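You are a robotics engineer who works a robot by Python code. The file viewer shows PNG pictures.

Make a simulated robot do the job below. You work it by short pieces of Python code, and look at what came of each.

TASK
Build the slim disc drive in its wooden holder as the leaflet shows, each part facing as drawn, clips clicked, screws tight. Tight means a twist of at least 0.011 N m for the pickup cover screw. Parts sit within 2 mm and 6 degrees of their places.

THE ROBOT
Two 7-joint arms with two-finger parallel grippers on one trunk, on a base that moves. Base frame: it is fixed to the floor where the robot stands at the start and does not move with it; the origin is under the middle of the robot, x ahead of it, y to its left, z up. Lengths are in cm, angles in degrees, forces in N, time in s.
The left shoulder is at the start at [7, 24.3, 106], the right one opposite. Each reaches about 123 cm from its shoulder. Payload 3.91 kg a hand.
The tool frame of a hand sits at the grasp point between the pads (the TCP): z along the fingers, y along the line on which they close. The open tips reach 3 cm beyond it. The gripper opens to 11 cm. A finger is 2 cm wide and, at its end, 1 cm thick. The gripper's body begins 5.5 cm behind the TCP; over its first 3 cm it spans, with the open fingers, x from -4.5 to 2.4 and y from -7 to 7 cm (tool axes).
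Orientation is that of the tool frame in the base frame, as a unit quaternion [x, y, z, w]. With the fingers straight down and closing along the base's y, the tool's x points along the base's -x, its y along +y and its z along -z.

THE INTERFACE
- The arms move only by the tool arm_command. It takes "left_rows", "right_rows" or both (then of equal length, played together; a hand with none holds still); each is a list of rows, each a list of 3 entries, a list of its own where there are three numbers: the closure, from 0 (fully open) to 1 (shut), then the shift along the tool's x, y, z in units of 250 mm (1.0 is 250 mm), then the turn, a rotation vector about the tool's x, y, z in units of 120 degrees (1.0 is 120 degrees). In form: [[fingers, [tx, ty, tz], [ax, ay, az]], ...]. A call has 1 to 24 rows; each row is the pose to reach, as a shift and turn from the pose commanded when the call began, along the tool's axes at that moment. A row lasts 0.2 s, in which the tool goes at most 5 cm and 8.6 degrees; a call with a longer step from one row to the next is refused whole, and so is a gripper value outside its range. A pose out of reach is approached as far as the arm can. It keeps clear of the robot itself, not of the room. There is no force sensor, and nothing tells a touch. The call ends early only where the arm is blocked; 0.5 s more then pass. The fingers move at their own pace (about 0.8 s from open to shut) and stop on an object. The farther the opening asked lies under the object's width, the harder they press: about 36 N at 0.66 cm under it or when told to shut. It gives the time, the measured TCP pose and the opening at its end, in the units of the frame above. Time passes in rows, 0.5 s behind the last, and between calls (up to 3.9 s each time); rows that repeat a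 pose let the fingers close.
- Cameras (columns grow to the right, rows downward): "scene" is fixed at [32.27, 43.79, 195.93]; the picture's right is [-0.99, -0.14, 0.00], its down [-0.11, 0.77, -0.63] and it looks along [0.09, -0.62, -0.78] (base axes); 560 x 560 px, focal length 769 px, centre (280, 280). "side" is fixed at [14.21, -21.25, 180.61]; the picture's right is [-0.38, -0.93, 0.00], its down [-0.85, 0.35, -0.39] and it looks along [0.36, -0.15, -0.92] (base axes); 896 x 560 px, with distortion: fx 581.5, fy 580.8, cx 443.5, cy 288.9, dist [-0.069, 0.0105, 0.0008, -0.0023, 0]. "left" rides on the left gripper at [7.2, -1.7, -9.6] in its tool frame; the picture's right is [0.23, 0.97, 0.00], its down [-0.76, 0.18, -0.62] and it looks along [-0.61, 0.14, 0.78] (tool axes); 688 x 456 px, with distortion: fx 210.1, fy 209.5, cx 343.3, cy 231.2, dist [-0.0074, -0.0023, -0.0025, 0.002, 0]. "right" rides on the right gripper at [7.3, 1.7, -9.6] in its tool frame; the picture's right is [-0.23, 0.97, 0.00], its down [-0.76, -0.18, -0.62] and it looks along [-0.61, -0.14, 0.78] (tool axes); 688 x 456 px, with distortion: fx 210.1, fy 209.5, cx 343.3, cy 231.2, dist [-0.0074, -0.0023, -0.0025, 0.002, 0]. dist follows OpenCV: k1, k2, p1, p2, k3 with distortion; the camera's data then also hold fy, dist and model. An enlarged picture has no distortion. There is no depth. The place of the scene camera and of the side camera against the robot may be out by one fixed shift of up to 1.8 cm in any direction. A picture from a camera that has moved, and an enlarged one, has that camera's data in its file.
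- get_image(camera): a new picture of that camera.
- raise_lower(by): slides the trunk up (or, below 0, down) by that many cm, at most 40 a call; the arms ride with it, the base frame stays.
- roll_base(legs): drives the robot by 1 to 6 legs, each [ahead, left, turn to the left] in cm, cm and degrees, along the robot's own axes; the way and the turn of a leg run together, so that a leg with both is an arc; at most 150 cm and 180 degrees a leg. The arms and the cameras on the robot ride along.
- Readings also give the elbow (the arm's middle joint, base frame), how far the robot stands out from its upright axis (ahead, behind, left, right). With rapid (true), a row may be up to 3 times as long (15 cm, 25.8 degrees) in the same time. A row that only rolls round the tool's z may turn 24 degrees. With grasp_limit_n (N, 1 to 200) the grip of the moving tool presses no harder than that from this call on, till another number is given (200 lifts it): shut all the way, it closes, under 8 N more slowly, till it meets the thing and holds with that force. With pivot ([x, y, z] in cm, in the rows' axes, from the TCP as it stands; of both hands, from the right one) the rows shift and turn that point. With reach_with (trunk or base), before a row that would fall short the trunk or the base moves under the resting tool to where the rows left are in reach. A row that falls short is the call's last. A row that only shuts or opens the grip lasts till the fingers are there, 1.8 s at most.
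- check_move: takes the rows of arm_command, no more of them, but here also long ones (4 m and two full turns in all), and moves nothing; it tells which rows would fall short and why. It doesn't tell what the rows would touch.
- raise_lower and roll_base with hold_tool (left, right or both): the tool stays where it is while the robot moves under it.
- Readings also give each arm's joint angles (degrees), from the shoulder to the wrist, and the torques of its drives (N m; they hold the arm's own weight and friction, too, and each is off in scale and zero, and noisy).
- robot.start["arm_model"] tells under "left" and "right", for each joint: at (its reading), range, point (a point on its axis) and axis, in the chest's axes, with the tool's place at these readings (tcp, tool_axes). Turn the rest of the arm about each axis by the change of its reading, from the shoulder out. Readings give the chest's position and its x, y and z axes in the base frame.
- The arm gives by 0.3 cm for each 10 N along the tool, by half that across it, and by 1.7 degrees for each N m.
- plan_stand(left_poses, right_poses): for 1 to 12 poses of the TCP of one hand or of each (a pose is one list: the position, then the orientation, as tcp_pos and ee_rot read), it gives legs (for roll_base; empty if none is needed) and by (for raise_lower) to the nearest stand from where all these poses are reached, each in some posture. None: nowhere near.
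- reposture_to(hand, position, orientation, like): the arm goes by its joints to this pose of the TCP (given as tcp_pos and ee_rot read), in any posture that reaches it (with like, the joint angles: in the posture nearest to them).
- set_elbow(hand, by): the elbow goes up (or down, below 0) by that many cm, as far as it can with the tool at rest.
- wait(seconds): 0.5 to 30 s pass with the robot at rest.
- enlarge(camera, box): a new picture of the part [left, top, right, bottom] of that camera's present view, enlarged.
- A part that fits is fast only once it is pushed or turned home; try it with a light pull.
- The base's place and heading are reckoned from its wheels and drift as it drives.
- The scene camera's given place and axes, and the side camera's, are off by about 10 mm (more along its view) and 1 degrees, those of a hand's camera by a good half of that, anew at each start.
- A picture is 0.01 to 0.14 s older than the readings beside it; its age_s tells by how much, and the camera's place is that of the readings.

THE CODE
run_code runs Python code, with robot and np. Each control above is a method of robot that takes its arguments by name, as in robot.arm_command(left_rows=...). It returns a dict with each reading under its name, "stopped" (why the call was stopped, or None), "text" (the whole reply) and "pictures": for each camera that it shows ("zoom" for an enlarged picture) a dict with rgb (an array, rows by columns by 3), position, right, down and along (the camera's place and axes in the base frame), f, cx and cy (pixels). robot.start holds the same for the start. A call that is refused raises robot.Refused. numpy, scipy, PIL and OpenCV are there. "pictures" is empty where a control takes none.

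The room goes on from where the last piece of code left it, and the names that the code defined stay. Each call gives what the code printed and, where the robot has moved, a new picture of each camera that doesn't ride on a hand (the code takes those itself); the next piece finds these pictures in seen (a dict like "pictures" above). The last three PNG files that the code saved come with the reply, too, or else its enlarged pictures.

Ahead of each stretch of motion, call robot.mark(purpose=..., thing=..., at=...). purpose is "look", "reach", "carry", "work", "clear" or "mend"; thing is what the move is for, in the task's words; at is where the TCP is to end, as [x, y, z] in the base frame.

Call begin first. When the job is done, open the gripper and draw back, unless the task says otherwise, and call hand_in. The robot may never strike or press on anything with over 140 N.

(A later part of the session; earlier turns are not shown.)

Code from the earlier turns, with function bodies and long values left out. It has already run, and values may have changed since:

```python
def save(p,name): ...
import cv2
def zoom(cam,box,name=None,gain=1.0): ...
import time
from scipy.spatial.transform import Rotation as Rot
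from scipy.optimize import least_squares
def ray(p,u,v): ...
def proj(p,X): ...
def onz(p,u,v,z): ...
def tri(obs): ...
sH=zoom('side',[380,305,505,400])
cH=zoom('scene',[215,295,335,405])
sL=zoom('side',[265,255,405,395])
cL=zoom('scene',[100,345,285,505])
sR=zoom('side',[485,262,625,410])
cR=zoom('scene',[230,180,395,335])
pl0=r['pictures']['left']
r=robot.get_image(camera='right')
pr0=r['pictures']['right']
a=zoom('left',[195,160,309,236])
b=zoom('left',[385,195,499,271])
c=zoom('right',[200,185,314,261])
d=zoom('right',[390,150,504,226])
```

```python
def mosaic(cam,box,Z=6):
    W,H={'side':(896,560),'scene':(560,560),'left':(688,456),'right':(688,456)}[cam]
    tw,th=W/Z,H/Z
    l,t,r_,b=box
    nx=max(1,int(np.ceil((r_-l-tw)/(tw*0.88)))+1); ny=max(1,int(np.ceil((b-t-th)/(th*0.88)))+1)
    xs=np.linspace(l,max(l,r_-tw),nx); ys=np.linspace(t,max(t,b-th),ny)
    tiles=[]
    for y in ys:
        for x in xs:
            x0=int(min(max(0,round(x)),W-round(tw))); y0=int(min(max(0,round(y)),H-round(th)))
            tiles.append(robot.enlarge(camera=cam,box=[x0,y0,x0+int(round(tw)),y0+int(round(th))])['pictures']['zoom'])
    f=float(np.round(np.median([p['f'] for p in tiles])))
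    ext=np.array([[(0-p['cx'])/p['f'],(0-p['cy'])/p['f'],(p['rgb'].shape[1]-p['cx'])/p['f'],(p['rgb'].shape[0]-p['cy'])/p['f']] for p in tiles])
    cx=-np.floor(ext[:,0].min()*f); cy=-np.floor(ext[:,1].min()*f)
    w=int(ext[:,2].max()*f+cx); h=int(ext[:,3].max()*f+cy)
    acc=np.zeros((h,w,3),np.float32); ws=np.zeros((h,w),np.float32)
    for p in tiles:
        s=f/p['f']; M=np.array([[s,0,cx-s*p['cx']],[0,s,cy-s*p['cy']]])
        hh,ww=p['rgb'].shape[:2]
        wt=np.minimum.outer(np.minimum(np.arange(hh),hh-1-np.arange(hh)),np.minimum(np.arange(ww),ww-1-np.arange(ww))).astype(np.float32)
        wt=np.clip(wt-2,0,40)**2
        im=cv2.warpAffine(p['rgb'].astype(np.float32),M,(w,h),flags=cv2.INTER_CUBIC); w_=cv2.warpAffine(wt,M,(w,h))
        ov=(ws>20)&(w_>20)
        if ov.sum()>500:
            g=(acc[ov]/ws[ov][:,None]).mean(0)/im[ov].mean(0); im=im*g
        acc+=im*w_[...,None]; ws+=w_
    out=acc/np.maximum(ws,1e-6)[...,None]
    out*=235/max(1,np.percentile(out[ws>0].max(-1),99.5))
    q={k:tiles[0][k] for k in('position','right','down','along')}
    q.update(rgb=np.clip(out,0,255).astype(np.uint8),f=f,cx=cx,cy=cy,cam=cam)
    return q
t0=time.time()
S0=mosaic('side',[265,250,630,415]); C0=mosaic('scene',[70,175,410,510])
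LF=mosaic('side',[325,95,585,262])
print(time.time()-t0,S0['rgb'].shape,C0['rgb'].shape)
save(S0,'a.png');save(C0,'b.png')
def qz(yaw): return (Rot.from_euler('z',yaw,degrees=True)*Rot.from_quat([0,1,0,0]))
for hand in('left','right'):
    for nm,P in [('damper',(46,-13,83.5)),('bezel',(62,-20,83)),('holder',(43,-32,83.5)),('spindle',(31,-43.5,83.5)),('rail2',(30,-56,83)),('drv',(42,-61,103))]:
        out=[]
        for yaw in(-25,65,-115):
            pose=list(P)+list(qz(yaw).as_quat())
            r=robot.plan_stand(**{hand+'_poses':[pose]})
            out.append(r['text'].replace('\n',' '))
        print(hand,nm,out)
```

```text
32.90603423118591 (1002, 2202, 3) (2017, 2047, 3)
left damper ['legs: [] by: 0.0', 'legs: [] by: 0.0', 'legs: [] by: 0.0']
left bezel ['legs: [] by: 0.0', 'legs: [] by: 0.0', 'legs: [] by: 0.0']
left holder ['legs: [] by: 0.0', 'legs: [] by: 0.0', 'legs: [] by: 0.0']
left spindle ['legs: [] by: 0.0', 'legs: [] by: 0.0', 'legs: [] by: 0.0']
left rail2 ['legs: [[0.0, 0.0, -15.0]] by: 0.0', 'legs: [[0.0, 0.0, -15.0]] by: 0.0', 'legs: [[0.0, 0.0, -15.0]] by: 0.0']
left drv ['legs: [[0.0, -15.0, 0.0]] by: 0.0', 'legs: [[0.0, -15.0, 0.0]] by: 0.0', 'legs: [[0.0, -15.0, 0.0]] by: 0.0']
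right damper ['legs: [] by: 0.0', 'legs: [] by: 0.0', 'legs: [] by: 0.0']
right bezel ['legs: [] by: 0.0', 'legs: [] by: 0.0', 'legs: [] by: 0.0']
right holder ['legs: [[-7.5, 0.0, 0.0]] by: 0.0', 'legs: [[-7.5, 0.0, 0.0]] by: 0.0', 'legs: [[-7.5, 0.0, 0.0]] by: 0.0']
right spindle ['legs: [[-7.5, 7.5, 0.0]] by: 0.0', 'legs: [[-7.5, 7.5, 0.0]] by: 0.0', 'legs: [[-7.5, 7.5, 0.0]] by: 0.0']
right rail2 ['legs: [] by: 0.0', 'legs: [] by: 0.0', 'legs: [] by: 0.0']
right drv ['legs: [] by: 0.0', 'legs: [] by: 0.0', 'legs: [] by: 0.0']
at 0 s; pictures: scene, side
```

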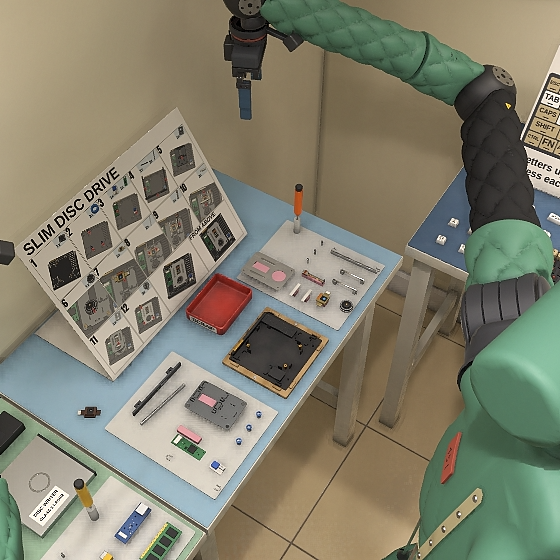

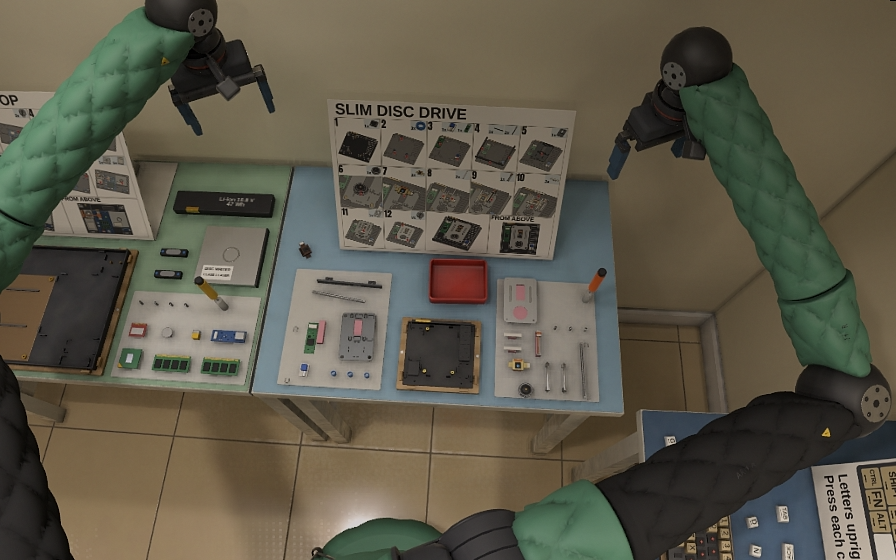

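View /workdir/runs/start0/a.png

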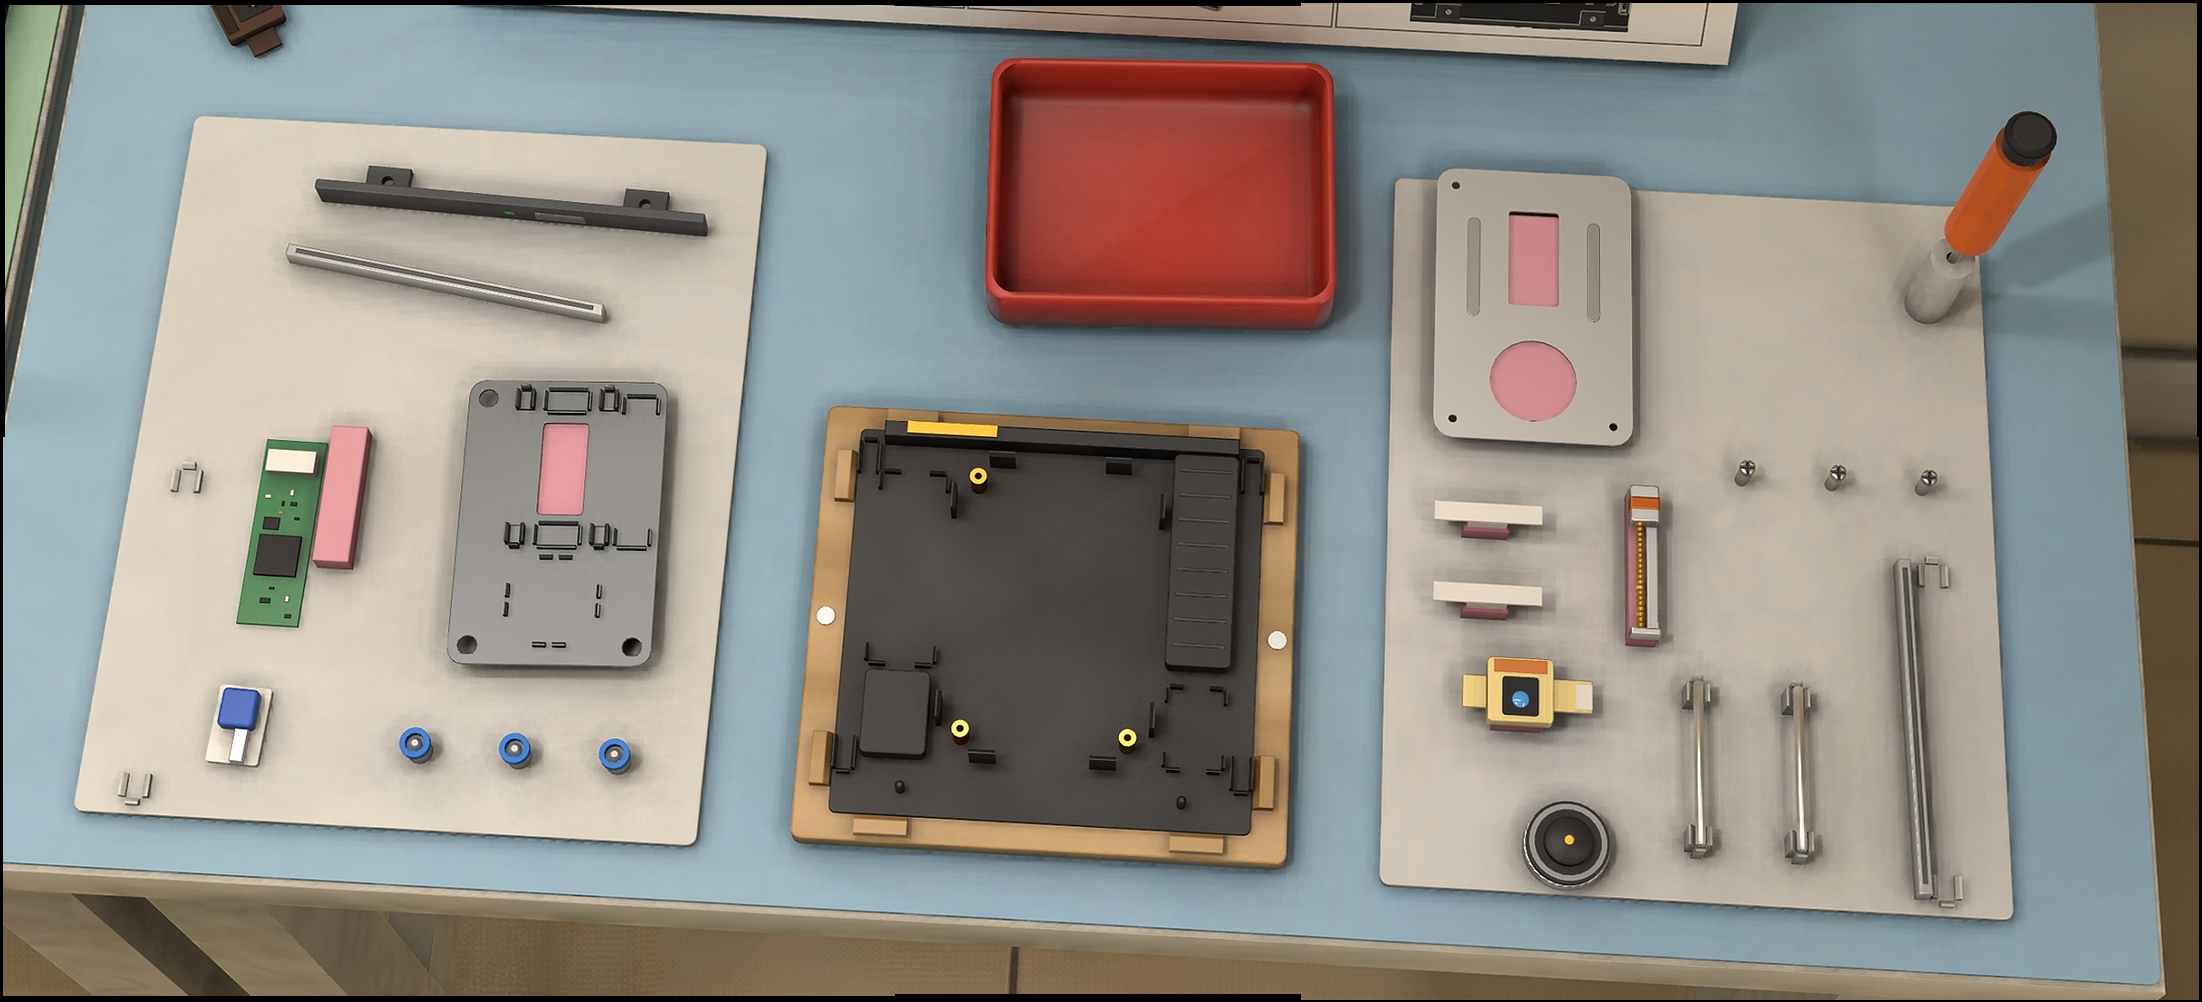

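View /workdir/runs/start0/b.png

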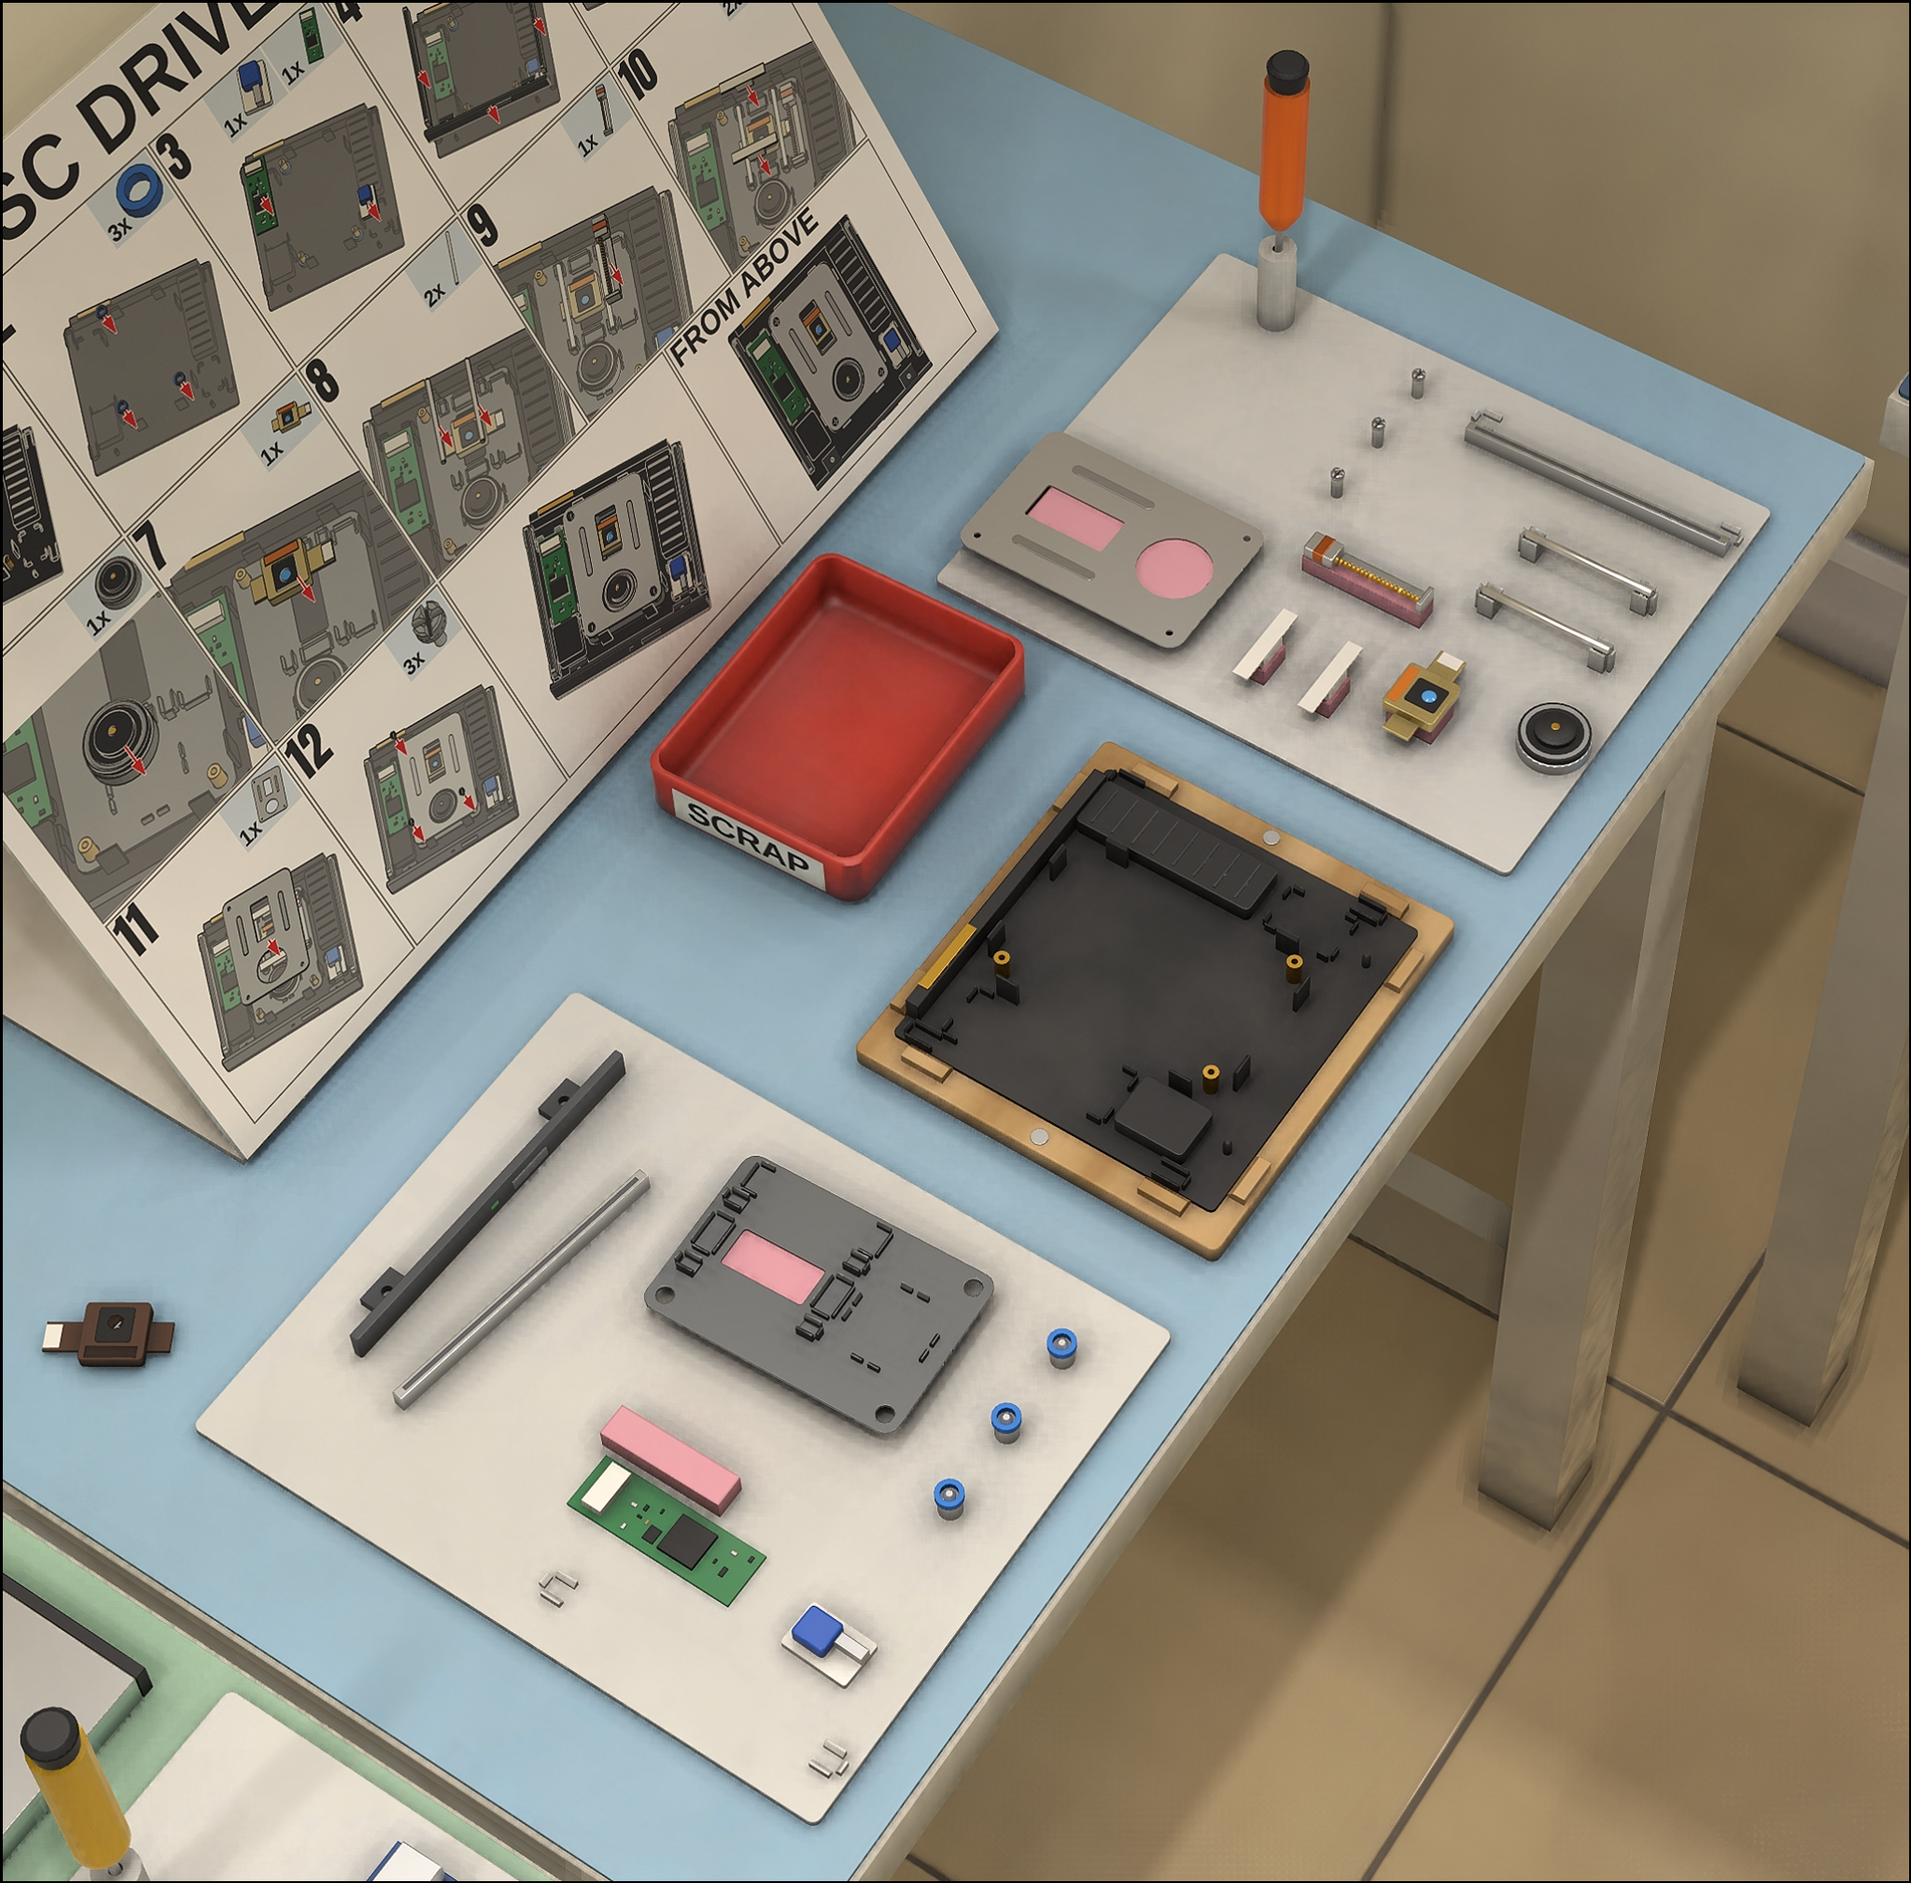

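```python
AM=robot.start['arm_model']
def fk(hand,q):
    m=AM[hand]; R=np.eye(3); t=np.zeros(3); pts=[]
    for i in range(7):
        p=np.array(m['point'][i]); a=np.array(m['axis'][i]); a=a/np.linalg.norm(a)
        pts.append(R@p+t)
        Ri=Rot.from_rotvec(a*np.radians(q[i]-m['at'][i])).as_matrix()
        t=t+R@(p-Ri@p); R=R@Ri
    return R@np.array(m['tcp'])+t, R@np.array(m['tool_axes']).T, pts
def rel_row(p0,R0,p,R,c):
    d=R0.inv().apply(np.array(p)-p0)/25.0
    rv=np.degrees((R0.inv()*R).as_rotvec())/120.0
    return [float(c),[float(x) for x in d],[float(x) for x in rv]]
st=robot.start
cmd={h:[np.array(st[h+'_tcp_pos']),Rot.from_quat(st[h+'_ee_rot']),0.0] for h in('left','right')}
def chk(hand,poses,base=(0,0,0),up=0):
    p0,R0,c=cmd[hand]
    Rb=Rot.from_euler('z',-base[2],degrees=True)
    rows=[rel_row(p0,R0,Rb.apply(np.array(P,float)-[base[0],base[1],up]),Rb*qz(yaw),0) for P,yaw in poses]
    try: return robot.check_move(**{hand+'_rows':rows})['text']
    except robot.Refused as e: return 'REF '+str(e)
for base,up in [((0,0,0),0),((0,0,0),15),((0,0,0),25),((-8,-4,-25),10)]:
    print('==',base,up)
    print(chk('right',[((43,-50,100),-25),((43,-32,90),-25),((40,-28,83),-25),((38,-33,83),65),((31,-43.5,83),-25),((30,-56,83),-25),((42,-61,106),-25),((38,-33,106),-25)],base,up))
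    print(chk('left',[((46,-13,90),-25),((46,-13,83),-25),((62,-20,83),65),((43,-32,90),-25),((38,-38,83),-25),((38,-29,83),65)],base,up))
```

```text
== (0, 0, 0) 0
right hand would fall short: row 2, 3, 4, 5, 6, 7, 8 (row 2: joint 4 at its end (1 is at the shoulder); short by 8.1 cm and 0.0 degrees; the last pose is in reach with the trunk moved by -5.0 cm; with reach_with the robot looks for a place from which the rows are in reach)
every row is in reach
== (0, 0, 0) 15
right hand would fall short: row 2, 3, 4, 5, 6, 8 (row 2: joint 4 at its end (1 is at the shoulder); short by 6.2 cm and 0.0 degrees; the last pose is in reach with the trunk moved by -20.0 cm; with reach_with the robot looks for a place from which the rows are in reach)
every row is in reach
== (0, 0, 0) 25
right hand would fall short: row 3, 4, 8 (row 3: joint 1, 2 at its end (1 is at the shoulder); short by 1.5 cm and 0.0 degrees; the last pose is in reach with the trunk moved by 20.0 cm; with reach_with the robot looks for a place from which the rows are in reach)
every row is in reach
== (-8, -4, -25) 10
right hand would fall short: row 2, 3, 4, 5 (row 2: joint 1, 2 at its end (1 is at the shoulder); short by 4.4 cm and 0.0 degrees; another posture of the arm reaches the last pose; with reach_with the robot looks for a place from which the rows are in reach)
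every row is in reach
at 0 s; pictures: scene, side
```

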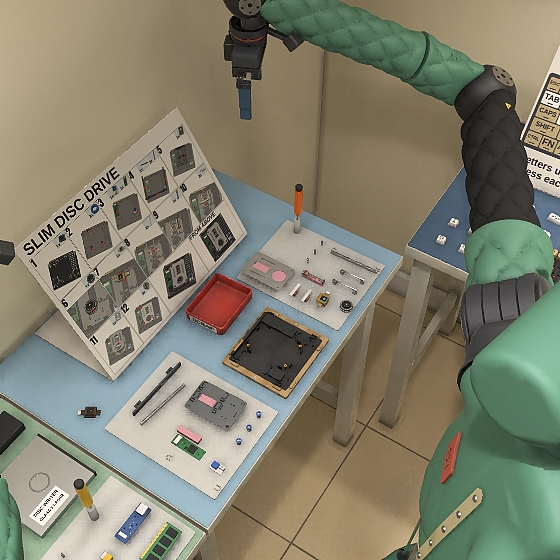

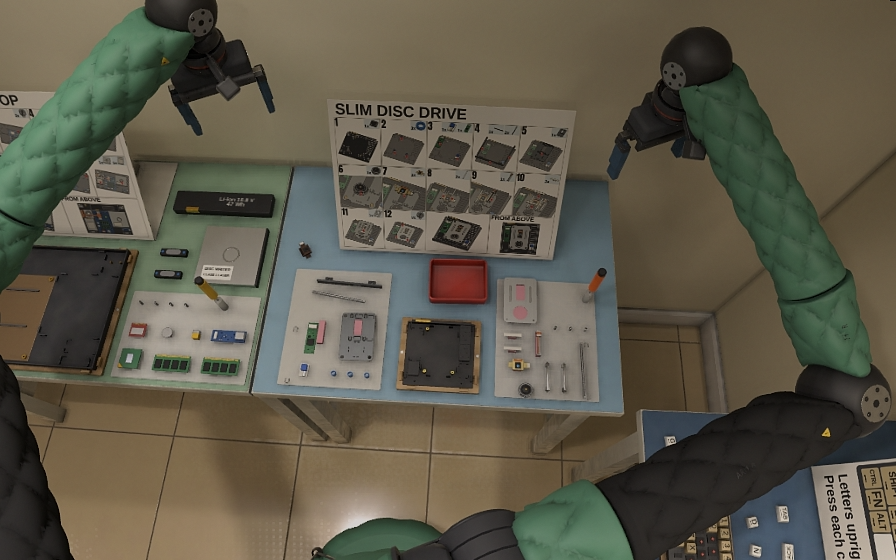

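```python
a=zoom('side',[600,370,896,560],'a.png',1.6)
b=zoom('scene',[380,0,560,300],'b.png',1.3)
print(a['rgb'].shape,b['rgb'].shape)
```

```text
(563, 896, 3) (560, 560, 3)
at 0 s; pictures: a.png, b.png
```

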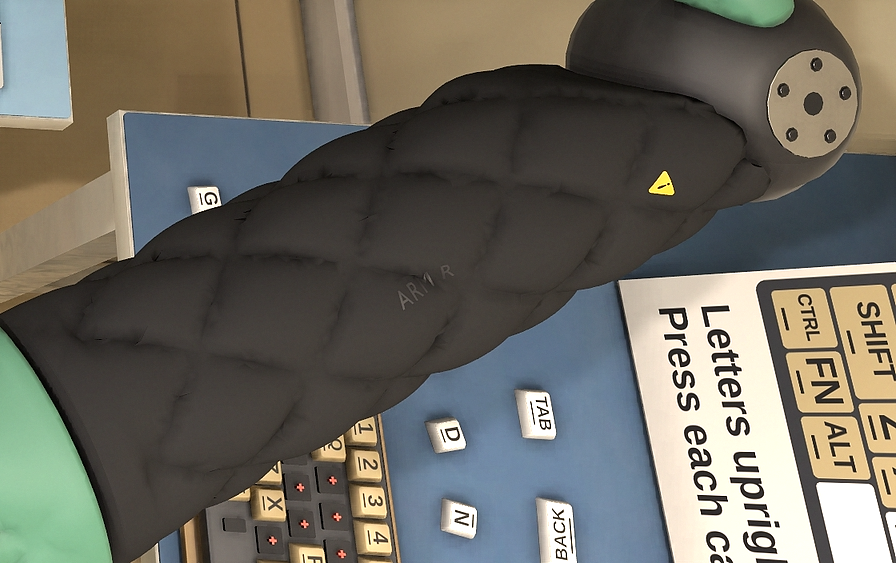

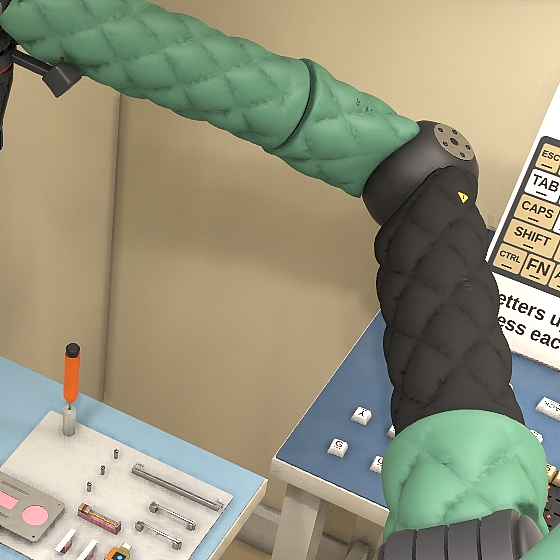

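```python
def dr(P): return np.array([0.905*P[0]-0.425*P[1],-0.425*P[0]-0.905*P[1],P[2]])
print('kb corner',tri([(a,122,111),(b,275,458)]))
for nm,uv in [('corner',(122,111)),('leaf base',(619,281)),('leaf base2',(672,560))]:
    print(nm,onz(a,*uv,79),dr(onz(a,*uv,79)))
print('CTRL',tri([(a,800,318),(b,510,260)]), dr(tri([(a,800,318),(b,510,260)])[0]))
print('SHIFT',tri([(a,868,335),(b,530,238)]), dr(tri([(a,868,335),(b,530,238)])[0]))
def ik(hand,P,R,q0,w=0.003):
    lo=np.array(AM[hand]['range'])[:,0]; hi=np.array(AM[hand]['range'])[:,1]
    def f(q):
        p,Rm,_=fk(hand,q)
        return np.r_[p-P, 30*Rot.from_matrix(Rm@R.as_matrix().T).as_rotvec(), w*(q-q0)]
    s=least_squares(f,np.clip(q0,lo+.1,hi-.1),bounds=(lo,hi))
    return s.x,np.linalg.norm(s.fun[:6])
chest=np.array(st['chest position'])
for turn in(0,-15,-20,-25):
    print('turn',turn)
    q=np.array(st['left_joint angles'])
    Rb=Rot.from_euler('z',-turn,degrees=True)
    seq=[((46,-13,83),-25),((62,-20,83),65),((43,-32,83),-25),((31,-43.5,83),-25),((30,-56,83),-25),((42,-61,90),-25),((42,-61,100),-25),((38,-33,95),-25)]
    for P,yaw in seq:
        q,e=ik('left',Rb.apply(P)-chest,Rb*qz(yaw),q)
        print(P,yaw,np.round(q),round(e,2),'elbow',np.round(Rb.inv().apply(fk('left',q)[2][3]+chest)))
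    print(chk('left',seq,(0,0,turn)))
```

```text
kb corner (array([ 20.058, -61.028,  79.811]), array([0.821, 0.821]))
corner [ 19.313 -61.07   79.   ] [43.433 47.06  79.   ]
leaf base [ -1.249 -84.019  79.   ] [34.577 76.568 79.   ]
leaf base2 [-15.116 -77.41   79.   ] [19.219 76.48  79.   ]
CTRL (array([ -4.122, -85.658,  89.477]), array([0.868, 0.868])) [32.674 79.273 89.477]
SHIFT (array([ -5.66 , -86.562,  92.075]), array([0.822, 0.822])) [31.667 80.744 92.075]
turn 0
(46, -13, 83) -25 [ 82.  16. -89. 126. -96.  94. -95.] 0.0 elbow [60. 35. 99.]
(62, -20, 83) 65 [ 80.  10. -84. 103. -98.  96. -23.] 0.0 elbow [60. 30. 97.]
(43, -32, 83) -25 [ 82.  -6. -89. 109. -97.  94. -91.] 0.0 elbow [60. 15. 99.]
(31, -43.5, 83) -25 [ 81. -22. -90. 101. -97.  95. -82.] 0.0 elbow [55.  0. 98.]
(30, -56, 83) -25 [  79.  -23.  -90.   95. -100.   86.  -87.] 9.15 elbow [54. -0. 97.]
(42, -61, 90) -25 [ 93. -23. -90.  84. -87.  79. -98.] 10.12 elbow [ 55.  -0. 109.]
(42, -61, 100) -25 [ 109.  -23.  -90.   82.  -72.   76. -101.] 9.83 elbow [ 53.  -0. 122.]
(38, -33, 95) -25 [111.  -9. -95. 110. -72.  76. -89.] 0.0 elbow [ 56.  12. 125.]
left hand would fall short: row 5, 6, 7, 8 (row 5: joint 2 at its end (1 is at the shoulder); short by 11.8 cm and 0.0 degrees; another posture of the arm reaches the last pose; with reach_with the robot looks for a place from which the rows are in reach)
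turn -15
(46, -13, 83) -25 [ 81.  31. -87. 134. -96.  94. -88.] 0.0 elbow [65. 33. 99.]
(62, -20, 83) 65 [ 79.  27. -83. 112. -98.  96. -16.] 0.0 elbow [66. 30. 97.]
(43, -32, 83) -25 [ 82.   9. -88. 116. -97.  94. -83.] 0.0 elbow [66. 12. 99.]
(31, -43.5, 83) -25 [ 81.  -8. -89. 107. -97.  95. -74.] 0.0 elbow [61. -3. 98.]
(30, -56, 83) -25 [ 81. -20. -89.  89. -98.  94. -81.] 0.0 elbow [ 55. -13.  99.]
(42, -61, 90) -25 [ 86. -20. -84.  74. -95.  96. -96.] 0.0 elbow [ 55. -13. 104.]
(42, -61, 100) -25 [ 92. -21. -78.  72. -91. 101. -96.] 0.0 elbow [ 54. -13. 109.]
(38, -33, 95) -25 [ 86.   4. -78. 117. -87. 102. -77.] 0.0 elbow [ 65.   8. 104.]
every row is in reach
turn -20
(46, -13, 83) -25 [ 81.  36. -87. 136. -96.  94. -86.] 0.0 elbow [67. 32. 99.]
(62, -20, 83) 65 [ 79.  34. -83. 115. -97.  95. -14.] 0.0 elbow [68. 30. 98.]
(43, -32, 83) -25 [ 82.  14. -88. 119. -96.  94. -81.] 0.0 elbow [68. 11. 99.]
(31, -43.5, 83) -25 [ 81.  -4. -89. 110. -97.  95. -72.] 0.0 elbow [62. -5. 98.]
(30, -56, 83) -25 [ 82. -15. -89.  92. -97.  94. -79.] 0.0 elbow [ 57. -14.  99.]
(42, -61, 90) -25 [ 87. -15. -84.  78. -94.  96. -93.] 0.0 elbow [ 57. -14. 104.]
(42, -61, 100) -25 [ 92. -16. -79.  76. -90. 101. -93.] 0.0 elbow [ 57. -14. 109.]
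(38, -33, 95) -25 [ 87.   9. -78. 120. -87. 101. -74.] 0.0 elbow [ 67.   6. 104.]
every row is in reach
turn -25
(46, -13, 83) -25 [ 80.  42. -86. 139. -96.  94. -84.] 0.0 elbow [69. 31. 99.]
(62, -20, 83) 65 [ 79.  40. -83. 118. -97.  95. -13.] 0.0 elbow [69. 29. 98.]
(43, -32, 83) -25 [ 82.  20. -87. 121. -96.  94. -79.] 0.0 elbow [70. 10. 99.]
(31, -43.5, 83) -25 [ 81.   1. -88. 112. -97.  95. -69.] 0.0 elbow [64. -6. 98.]
(30, -56, 83) -25 [ 82. -10. -88.  94. -97.  94. -76.] 0.0 elbow [ 58. -15.  99.]
(42, -61, 90) -25 [ 87.  -9. -84.  81. -94.  96. -90.] 0.0 elbow [ 59. -14. 104.]
(42, -61, 100) -25 [ 92. -10. -79.  79. -89. 101. -91.] 0.0 elbow [ 59. -15. 109.]
(38, -33, 95) -25 [ 87.  14. -78. 122. -86. 101. -72.] 0.0 elbow [ 69.   5. 104.]
every row is in reach
at 0 s; pictures: scene, side
```

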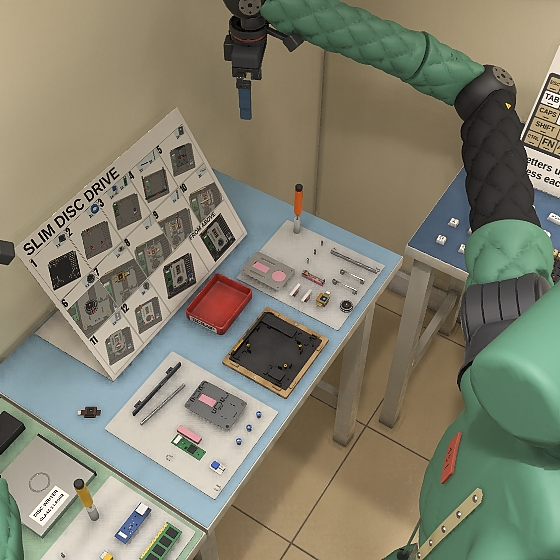

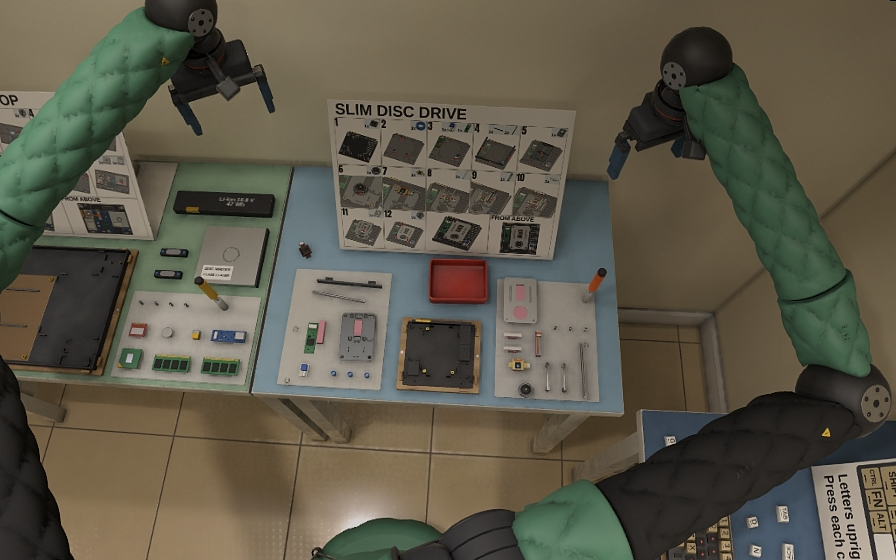

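```python
s_=zoom('side',[150,60,640,420]); c_=zoom('scene',[0,80,420,560])
save(s_,'a.png');save(c_,'b.png')
def und(u,v):
    K=np.array([[581.5,0,443.5],[0,580.8,288.9],[0,0,1]]);D=np.array([-0.069,0.0105,0.0008,-0.0023,0])
    x,y=cv2.undistortPoints(np.array([[[u,v]]],float),K,D)[0,0]
    return x*581.5+443.5,y*581.5+288.9
sp=dict(robot.start['pictures']['side']); cp=robot.start['pictures']['scene']
print('leaf TL',tri([(sp,*und(327,99)),(cp,-12,260)]))
X=tri([(sp,*und(575,110)),(cp,177,108)]);print('leaf TR',X,dr(X[0]))
X=tri([(sp,*und(339,250)),(cp,112,381)]);print('leaf BL',X,dr(X[0]))
X=onz(sp,*und(292,167),79.5);print('table back',X,dr(X))
X=tri([(sp,*und(199,281)),(cp,79,484)]);print('yellow',X)
for turn,up in[(-18,12)]:
    q=np.array(st['left_joint angles'])
    Rb=Rot.from_euler('z',-turn,degrees=True)
    seq=[((46,-13,90),-25),((46,-13,83),-25),((49,-7,83),-25),((62,-20,83),65),((43,-32,83),-25),((31,-43.5,83),-25),((30,-56,83),-25),((42,-61,90),-25),((42,-61,100),-25),((38,-33,95),-25)]
    for P,yaw in seq:
        q,e=ik('left',Rb.apply(P)-chest-[0,0,up],Rb*qz(yaw),q)
        print(P,yaw,np.round(q),round(e,2),'elbow',np.round(Rb.inv().apply(fk('left',q)[2][3]+chest+[0,0,up])))
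    print(chk('left',seq,(0,0,turn),up))
```

```text
leaf TL (array([ 89.134, -29.401,  99.971]), array([1.448, 1.448]))
leaf TR (array([ 65.983, -65.924, 105.086]), array([0.737, 0.737])) [ 87.732  31.619 105.086]
leaf BL (array([ 70.131, -21.997,  79.591]), array([1.048, 1.048])) [72.817 -9.899 79.591]
table back [ 91.286 -18.59   79.5  ] [ 90.515 -21.972  79.5  ]
yellow (array([66.49 ,  1.993, 91.834]), array([0.615, 0.615]))
(46, -13, 90) -25 [  77.   35.  -90.  134. -102.   93.  -87.] 0.0 elbow [ 66.  33. 108.]
(46, -13, 83) -25 [  72.   35.  -94.  132. -110.   89.  -89.] 0.0 elbow [ 65.  33. 104.]
(49, -7, 83) -25 [  73.   43.  -95.  134. -110.   87.  -95.] 0.0 elbow [ 63.  41. 105.]
(62, -20, 83) 65 [  69.   31.  -83.  111. -108.   93.  -18.] 0.0 elbow [ 65.  30. 101.]
(43, -32, 83) -25 [  74.   13.  -94.  115. -107.   90.  -84.] 0.0 elbow [ 66.  13. 103.]
(31, -43.5, 83) -25 [  72.   -5.  -95.  106. -108.   92.  -75.] 0.0 elbow [ 60.  -3. 101.]
(30, -56, 83) -25 [  72.  -16.  -94.   88. -107.   91.  -82.] 0.0 elbow [ 54. -12. 102.]
(42, -61, 90) -25 [  77.  -17.  -88.   75. -103.   93.  -95.] 0.0 elbow [ 55. -13. 107.]
(42, -61, 100) -25 [ 83. -17. -82.  76. -98.  98. -95.] 0.0 elbow [ 56. -13. 113.]
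(38, -33, 95) -25 [ 77.   8. -85. 119. -99.  99. -77.] 0.0 elbow [ 66.   8. 107.]
every row is in reach
at 0 s; pictures: scene, side, a.png, b.png
```

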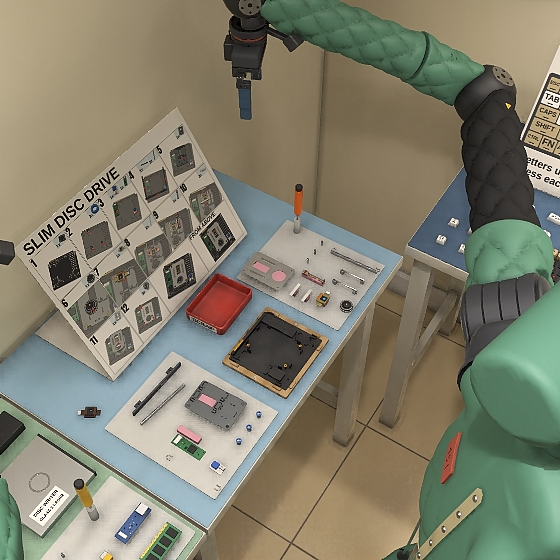

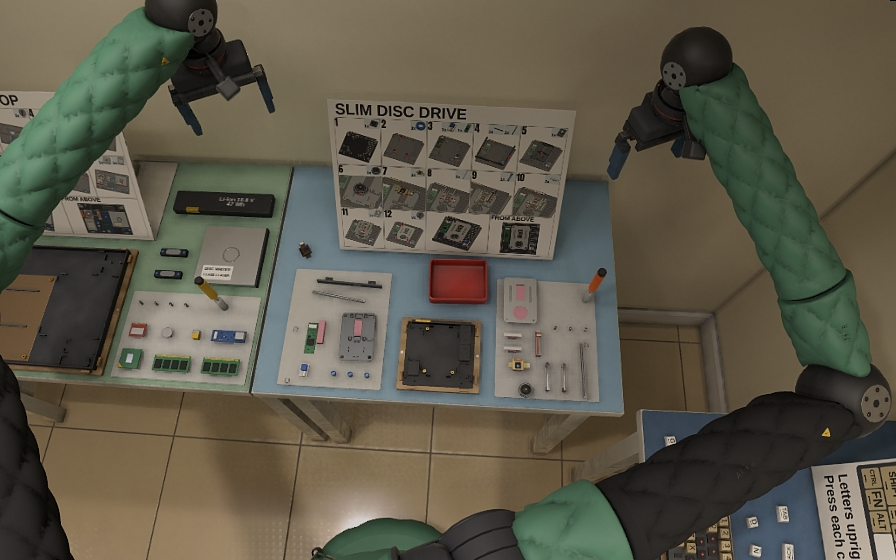

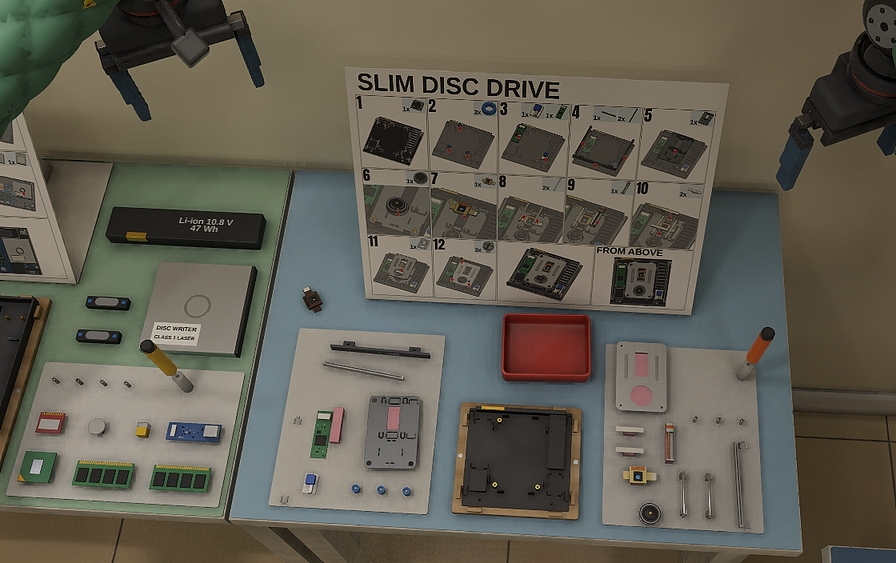

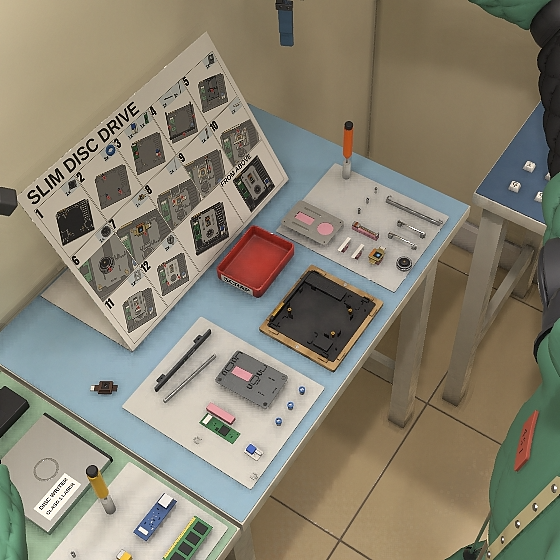

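```python
robot.mark(purpose='reach',thing='first rubber damper (take a stand facing the bench)',at=[85.4,-12.3,111.2])
r=robot.raise_lower(by=16,hold_tool='left'); print(r['text'])
if r['stopped'] is None:
    r=robot.roll_base(legs=[[0,0,-18]],hold_tool='left'); print(r['text'])
last=r
```

```text
t: 2.9
left_tcp_pos: [85.25, -12.4, 110.95]
left_ee_rot: [0.001, 1.0, 0.0, -0.001]
left_width: 11.04
left_joint angles: [91.5, 12.0, -82.5, 77.9, -90.5, 97.7, -114.0]
left_joint torques: [68.3, -0.17, 28.06, 4.9, -0.39, 0.24, -0.49]
left_elbow: [60.32, 31.57, 123.87]
right_tcp_pos: [54.29, -71.8, 124.38]
right_ee_rot: [0.0, 1.0, 0.001, -0.001]
right_width: 10.98
right_joint angles: [-26.9, 87.3, 54.0, 104.8, 94.5, -116.4, 14.1]
right_joint torques: [16.18, 33.73, 19.98, 3.99, -1.0, -0.47, 0.32]
right_elbow: [9.11, -78.3, 121.5]
trunk travel left (down, up): [-66.5, 27.5]
robot x, y, heading: [0.12, -0.21, -0.1]
stands out: [91.0, 27.0, 39.7, 86.3]
chest position: [0.98, -0.76, 122.0]
chest axes: [[1.0, 0.0001, -0.0086], [0.0, 1.0, 0.0052], [0.0086, -0.0052, 0.9999]]
t: 6.4
left_tcp_pos: [85.01, -13.04, 111.05]
left_ee_rot: [0.002, 1.0, 0.001, 0.0]
left_width: 11.04
left_joint angles: [90.2, 36.4, -81.0, 91.7, -89.9, 98.9, -106.4]
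left_joint torques: [63.46, -1.39, 30.38, 4.09, -0.27, 0.29, -0.25]
left_elbow: [66.95, 34.06, 122.66]
right_tcp_pos: [29.01, -85.25, 124.36]
right_ee_rot: [0.16, 0.987, 0.001, -0.001]
right_width: 10.98
right_joint angles: [-27.0, 87.3, 54.0, 104.6, 94.4, -116.3, 13.8]
right_joint torques: [15.45, 33.87, 19.91, 4.38, -0.82, -0.56, 0.31]
right_elbow: [-15.95, -77.2, 121.37]
trunk travel left (down, up): [-66.5, 27.5]
robot x, y, heading: [0.36, -0.23, -18.4]
stands out: [90.8, 27.0, 61.9, 86.0]
chest position: [0.79, -0.57, 122.0]
chest axes: [[0.9486, -0.3163, -0.008], [0.3164, 0.9486, 0.0032], [0.0066, -0.0055, 1.0]]
at 6 s; pictures: scene, side
```

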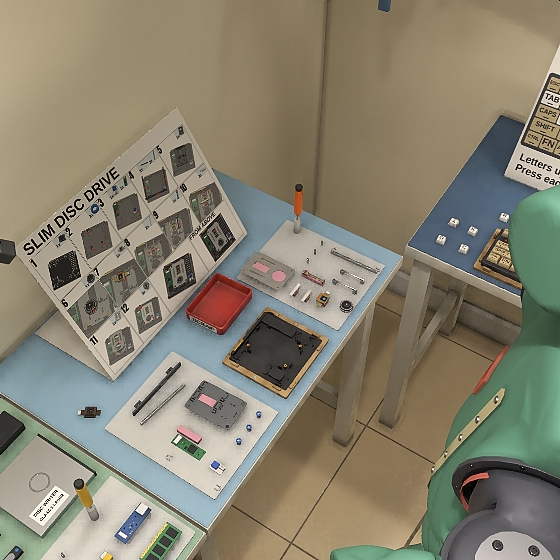

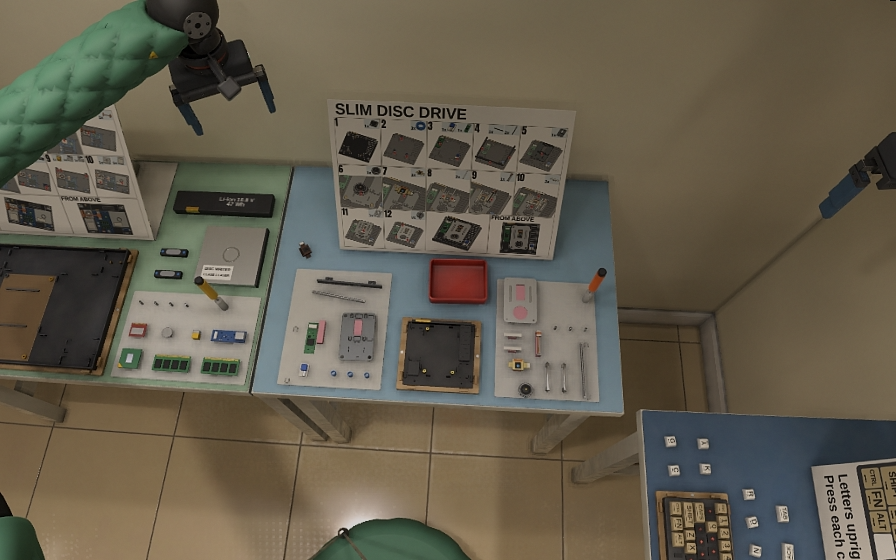

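```python
HAND='left'
CMD=dict(p=np.array(last['left_tcp_pos'],float),R=Rot.from_quat(last['left_ee_rot']),w=11.0)
LOG=[]
def meas(r=None):
    r=r or last
    return np.array(r['left_tcp_pos'],float),Rot.from_quat(r['left_ee_rot']),r['left_width']
def yaw_of(R):
    y=R.apply([0,1,0]); return np.degrees(np.arctan2(y[1],y[0]))-90
def send(poses,**kw):
    # poses: list of (p,R,w) absolute, one per row
    global last
    for i in range(0,len(poses),24):
        ch=poses[i:i+24]
        rows=[rel_row(CMD['p'],CMD['R'],p,R,np.clip(1-w/11.0,0,1)) for p,R,w in ch]
        r=robot.arm_command(left_rows=rows,**kw); last=r
        CMD.update(p=np.array(ch[-1][0],float),R=ch[-1][1],w=ch[-1][2])
        LOG.append((CMD['p'].copy(),CMD['R'],CMD['w'],{k:v for k,v in r.items() if k!='pictures'}))
        if r['stopped']:
            print('STOPPED',r['stopped'],r['text']); break
    return last
def plan(wps,v=18.0,wv=38.0,smooth=0.4,hold=0):
    # wps: list of dict(p,R,w,v); piecewise line, corners rounded, eased ends
    P=[CMD['p']];Rs=[CMD['R']];Ws=[CMD['w']];T=[0.0]
    for w in wps:
        p=np.array(w.get('p',P[-1]),float);R=w.get('R',Rs[-1]);wd=w.get('w',Ws[-1])
        dt=max(np.linalg.norm(p-P[-1])/w.get('v',v),np.degrees((Rs[-1].inv()*R).magnitude())/w.get('wv',wv),w.get('t',0.05))
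        P.append(p);Rs.append(R);Ws.append(wd);T.append(T[-1]+dt)
    rv=[np.zeros(3)]
    for i in range(1,len(Rs)): rv.append(rv[-1]+(Rs[i-1].inv()*Rs[i]).as_rotvec())
    n=max(1,int(np.ceil((T[-1]+smooth)/0.2-1e-6))); tot=n*0.2
    T=np.array(T)*(tot-smooth)/T[-1]
    X=np.c_[np.array(P),np.array(rv),Ws]
    out=[]
    for k in range(1,n+1):
        ts=np.linspace(k*0.2-smooth,k*0.2,21)
        x=np.array([np.interp(ts,T,X[:,j]).mean() for j in range(7)])
        out.append((x[:3],Rs[0]*Rot.from_rotvec(x[3:6]),x[6]))
    out[-1]=(P[-1],Rs[-1],Ws[-1])
    return out+[out[-1]]*hold
def report():
    p,R,w=meas()
    e=np.degrees((R*CMD['R'].inv()).as_rotvec())
    print('t',last['t'],'tcp',p,'yaw %.2f'%yaw_of(R),'w',w,'| meas-cmd',p-CMD['p'],'rot',e,'| elbow',last['left_elbow'],'q',last['left_joint angles'],'tq',last['left_joint torques'])
def go(wps,v=18.0,wv=38.0,smooth=0.4,hold=0,**kw):
    send(plan(wps,v,wv,smooth,hold),**kw); report()
VIEWS={}
def snap(name,box=(0,0,688,300),Z=6):
    m=mosaic('left',list(box),Z); p,R,w=meas()
    m.update(tcp=p,R=R,w=w,name=name); VIEWS[name]=m; return m
robot.mark(purpose='reach',thing='first rubber damper',at=[46.3,-13.6,83.5])
go([dict(p=[68,-12,107],R=qz(-10),w=10),dict(p=[54,-13,100],R=qz(-18),w=8)])
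r=robot.get_image(camera='left'); save(np.rot90(r['pictures']['left']['rgb'],2).copy(),'a.png')
print({k:v for k,v in r['pictures']['left'].items() if k!='rgb'})
```

```text
t 10.3 tcp [ 54.   -12.74 100.17] yaw -18.19 w 8.0 | meas-cmd [0.   0.26 0.17] rot [ 0.244  0.077 -0.19 ] | elbow [65.98, 36.44, 116.78] q [82.6, 38.6, -85.1, 129.5, -94.6, 93.9, -89.3] tq [49.85, 1.21, 27.17, 7.03, -0.29, 0.14, -0.5]
{'position': array([ 46.62, -12.12, 109.82]), 'right': array([0.087, 0.996, 0.004]), 'down': array([ 0.779, -0.071,  0.623]), 'along': array([ 0.621, -0.051, -0.782]), 'f': 210.1, 'cx': 343.3, 'cy': 231.2, 'fy': 209.5, 'dist': array([-0.007, -0.002, -0.003,  0.002,  0.   ]), 'model': 'radial', 'age_s': 0.027}
at 10 s; pictures: scene, side, a.png
```

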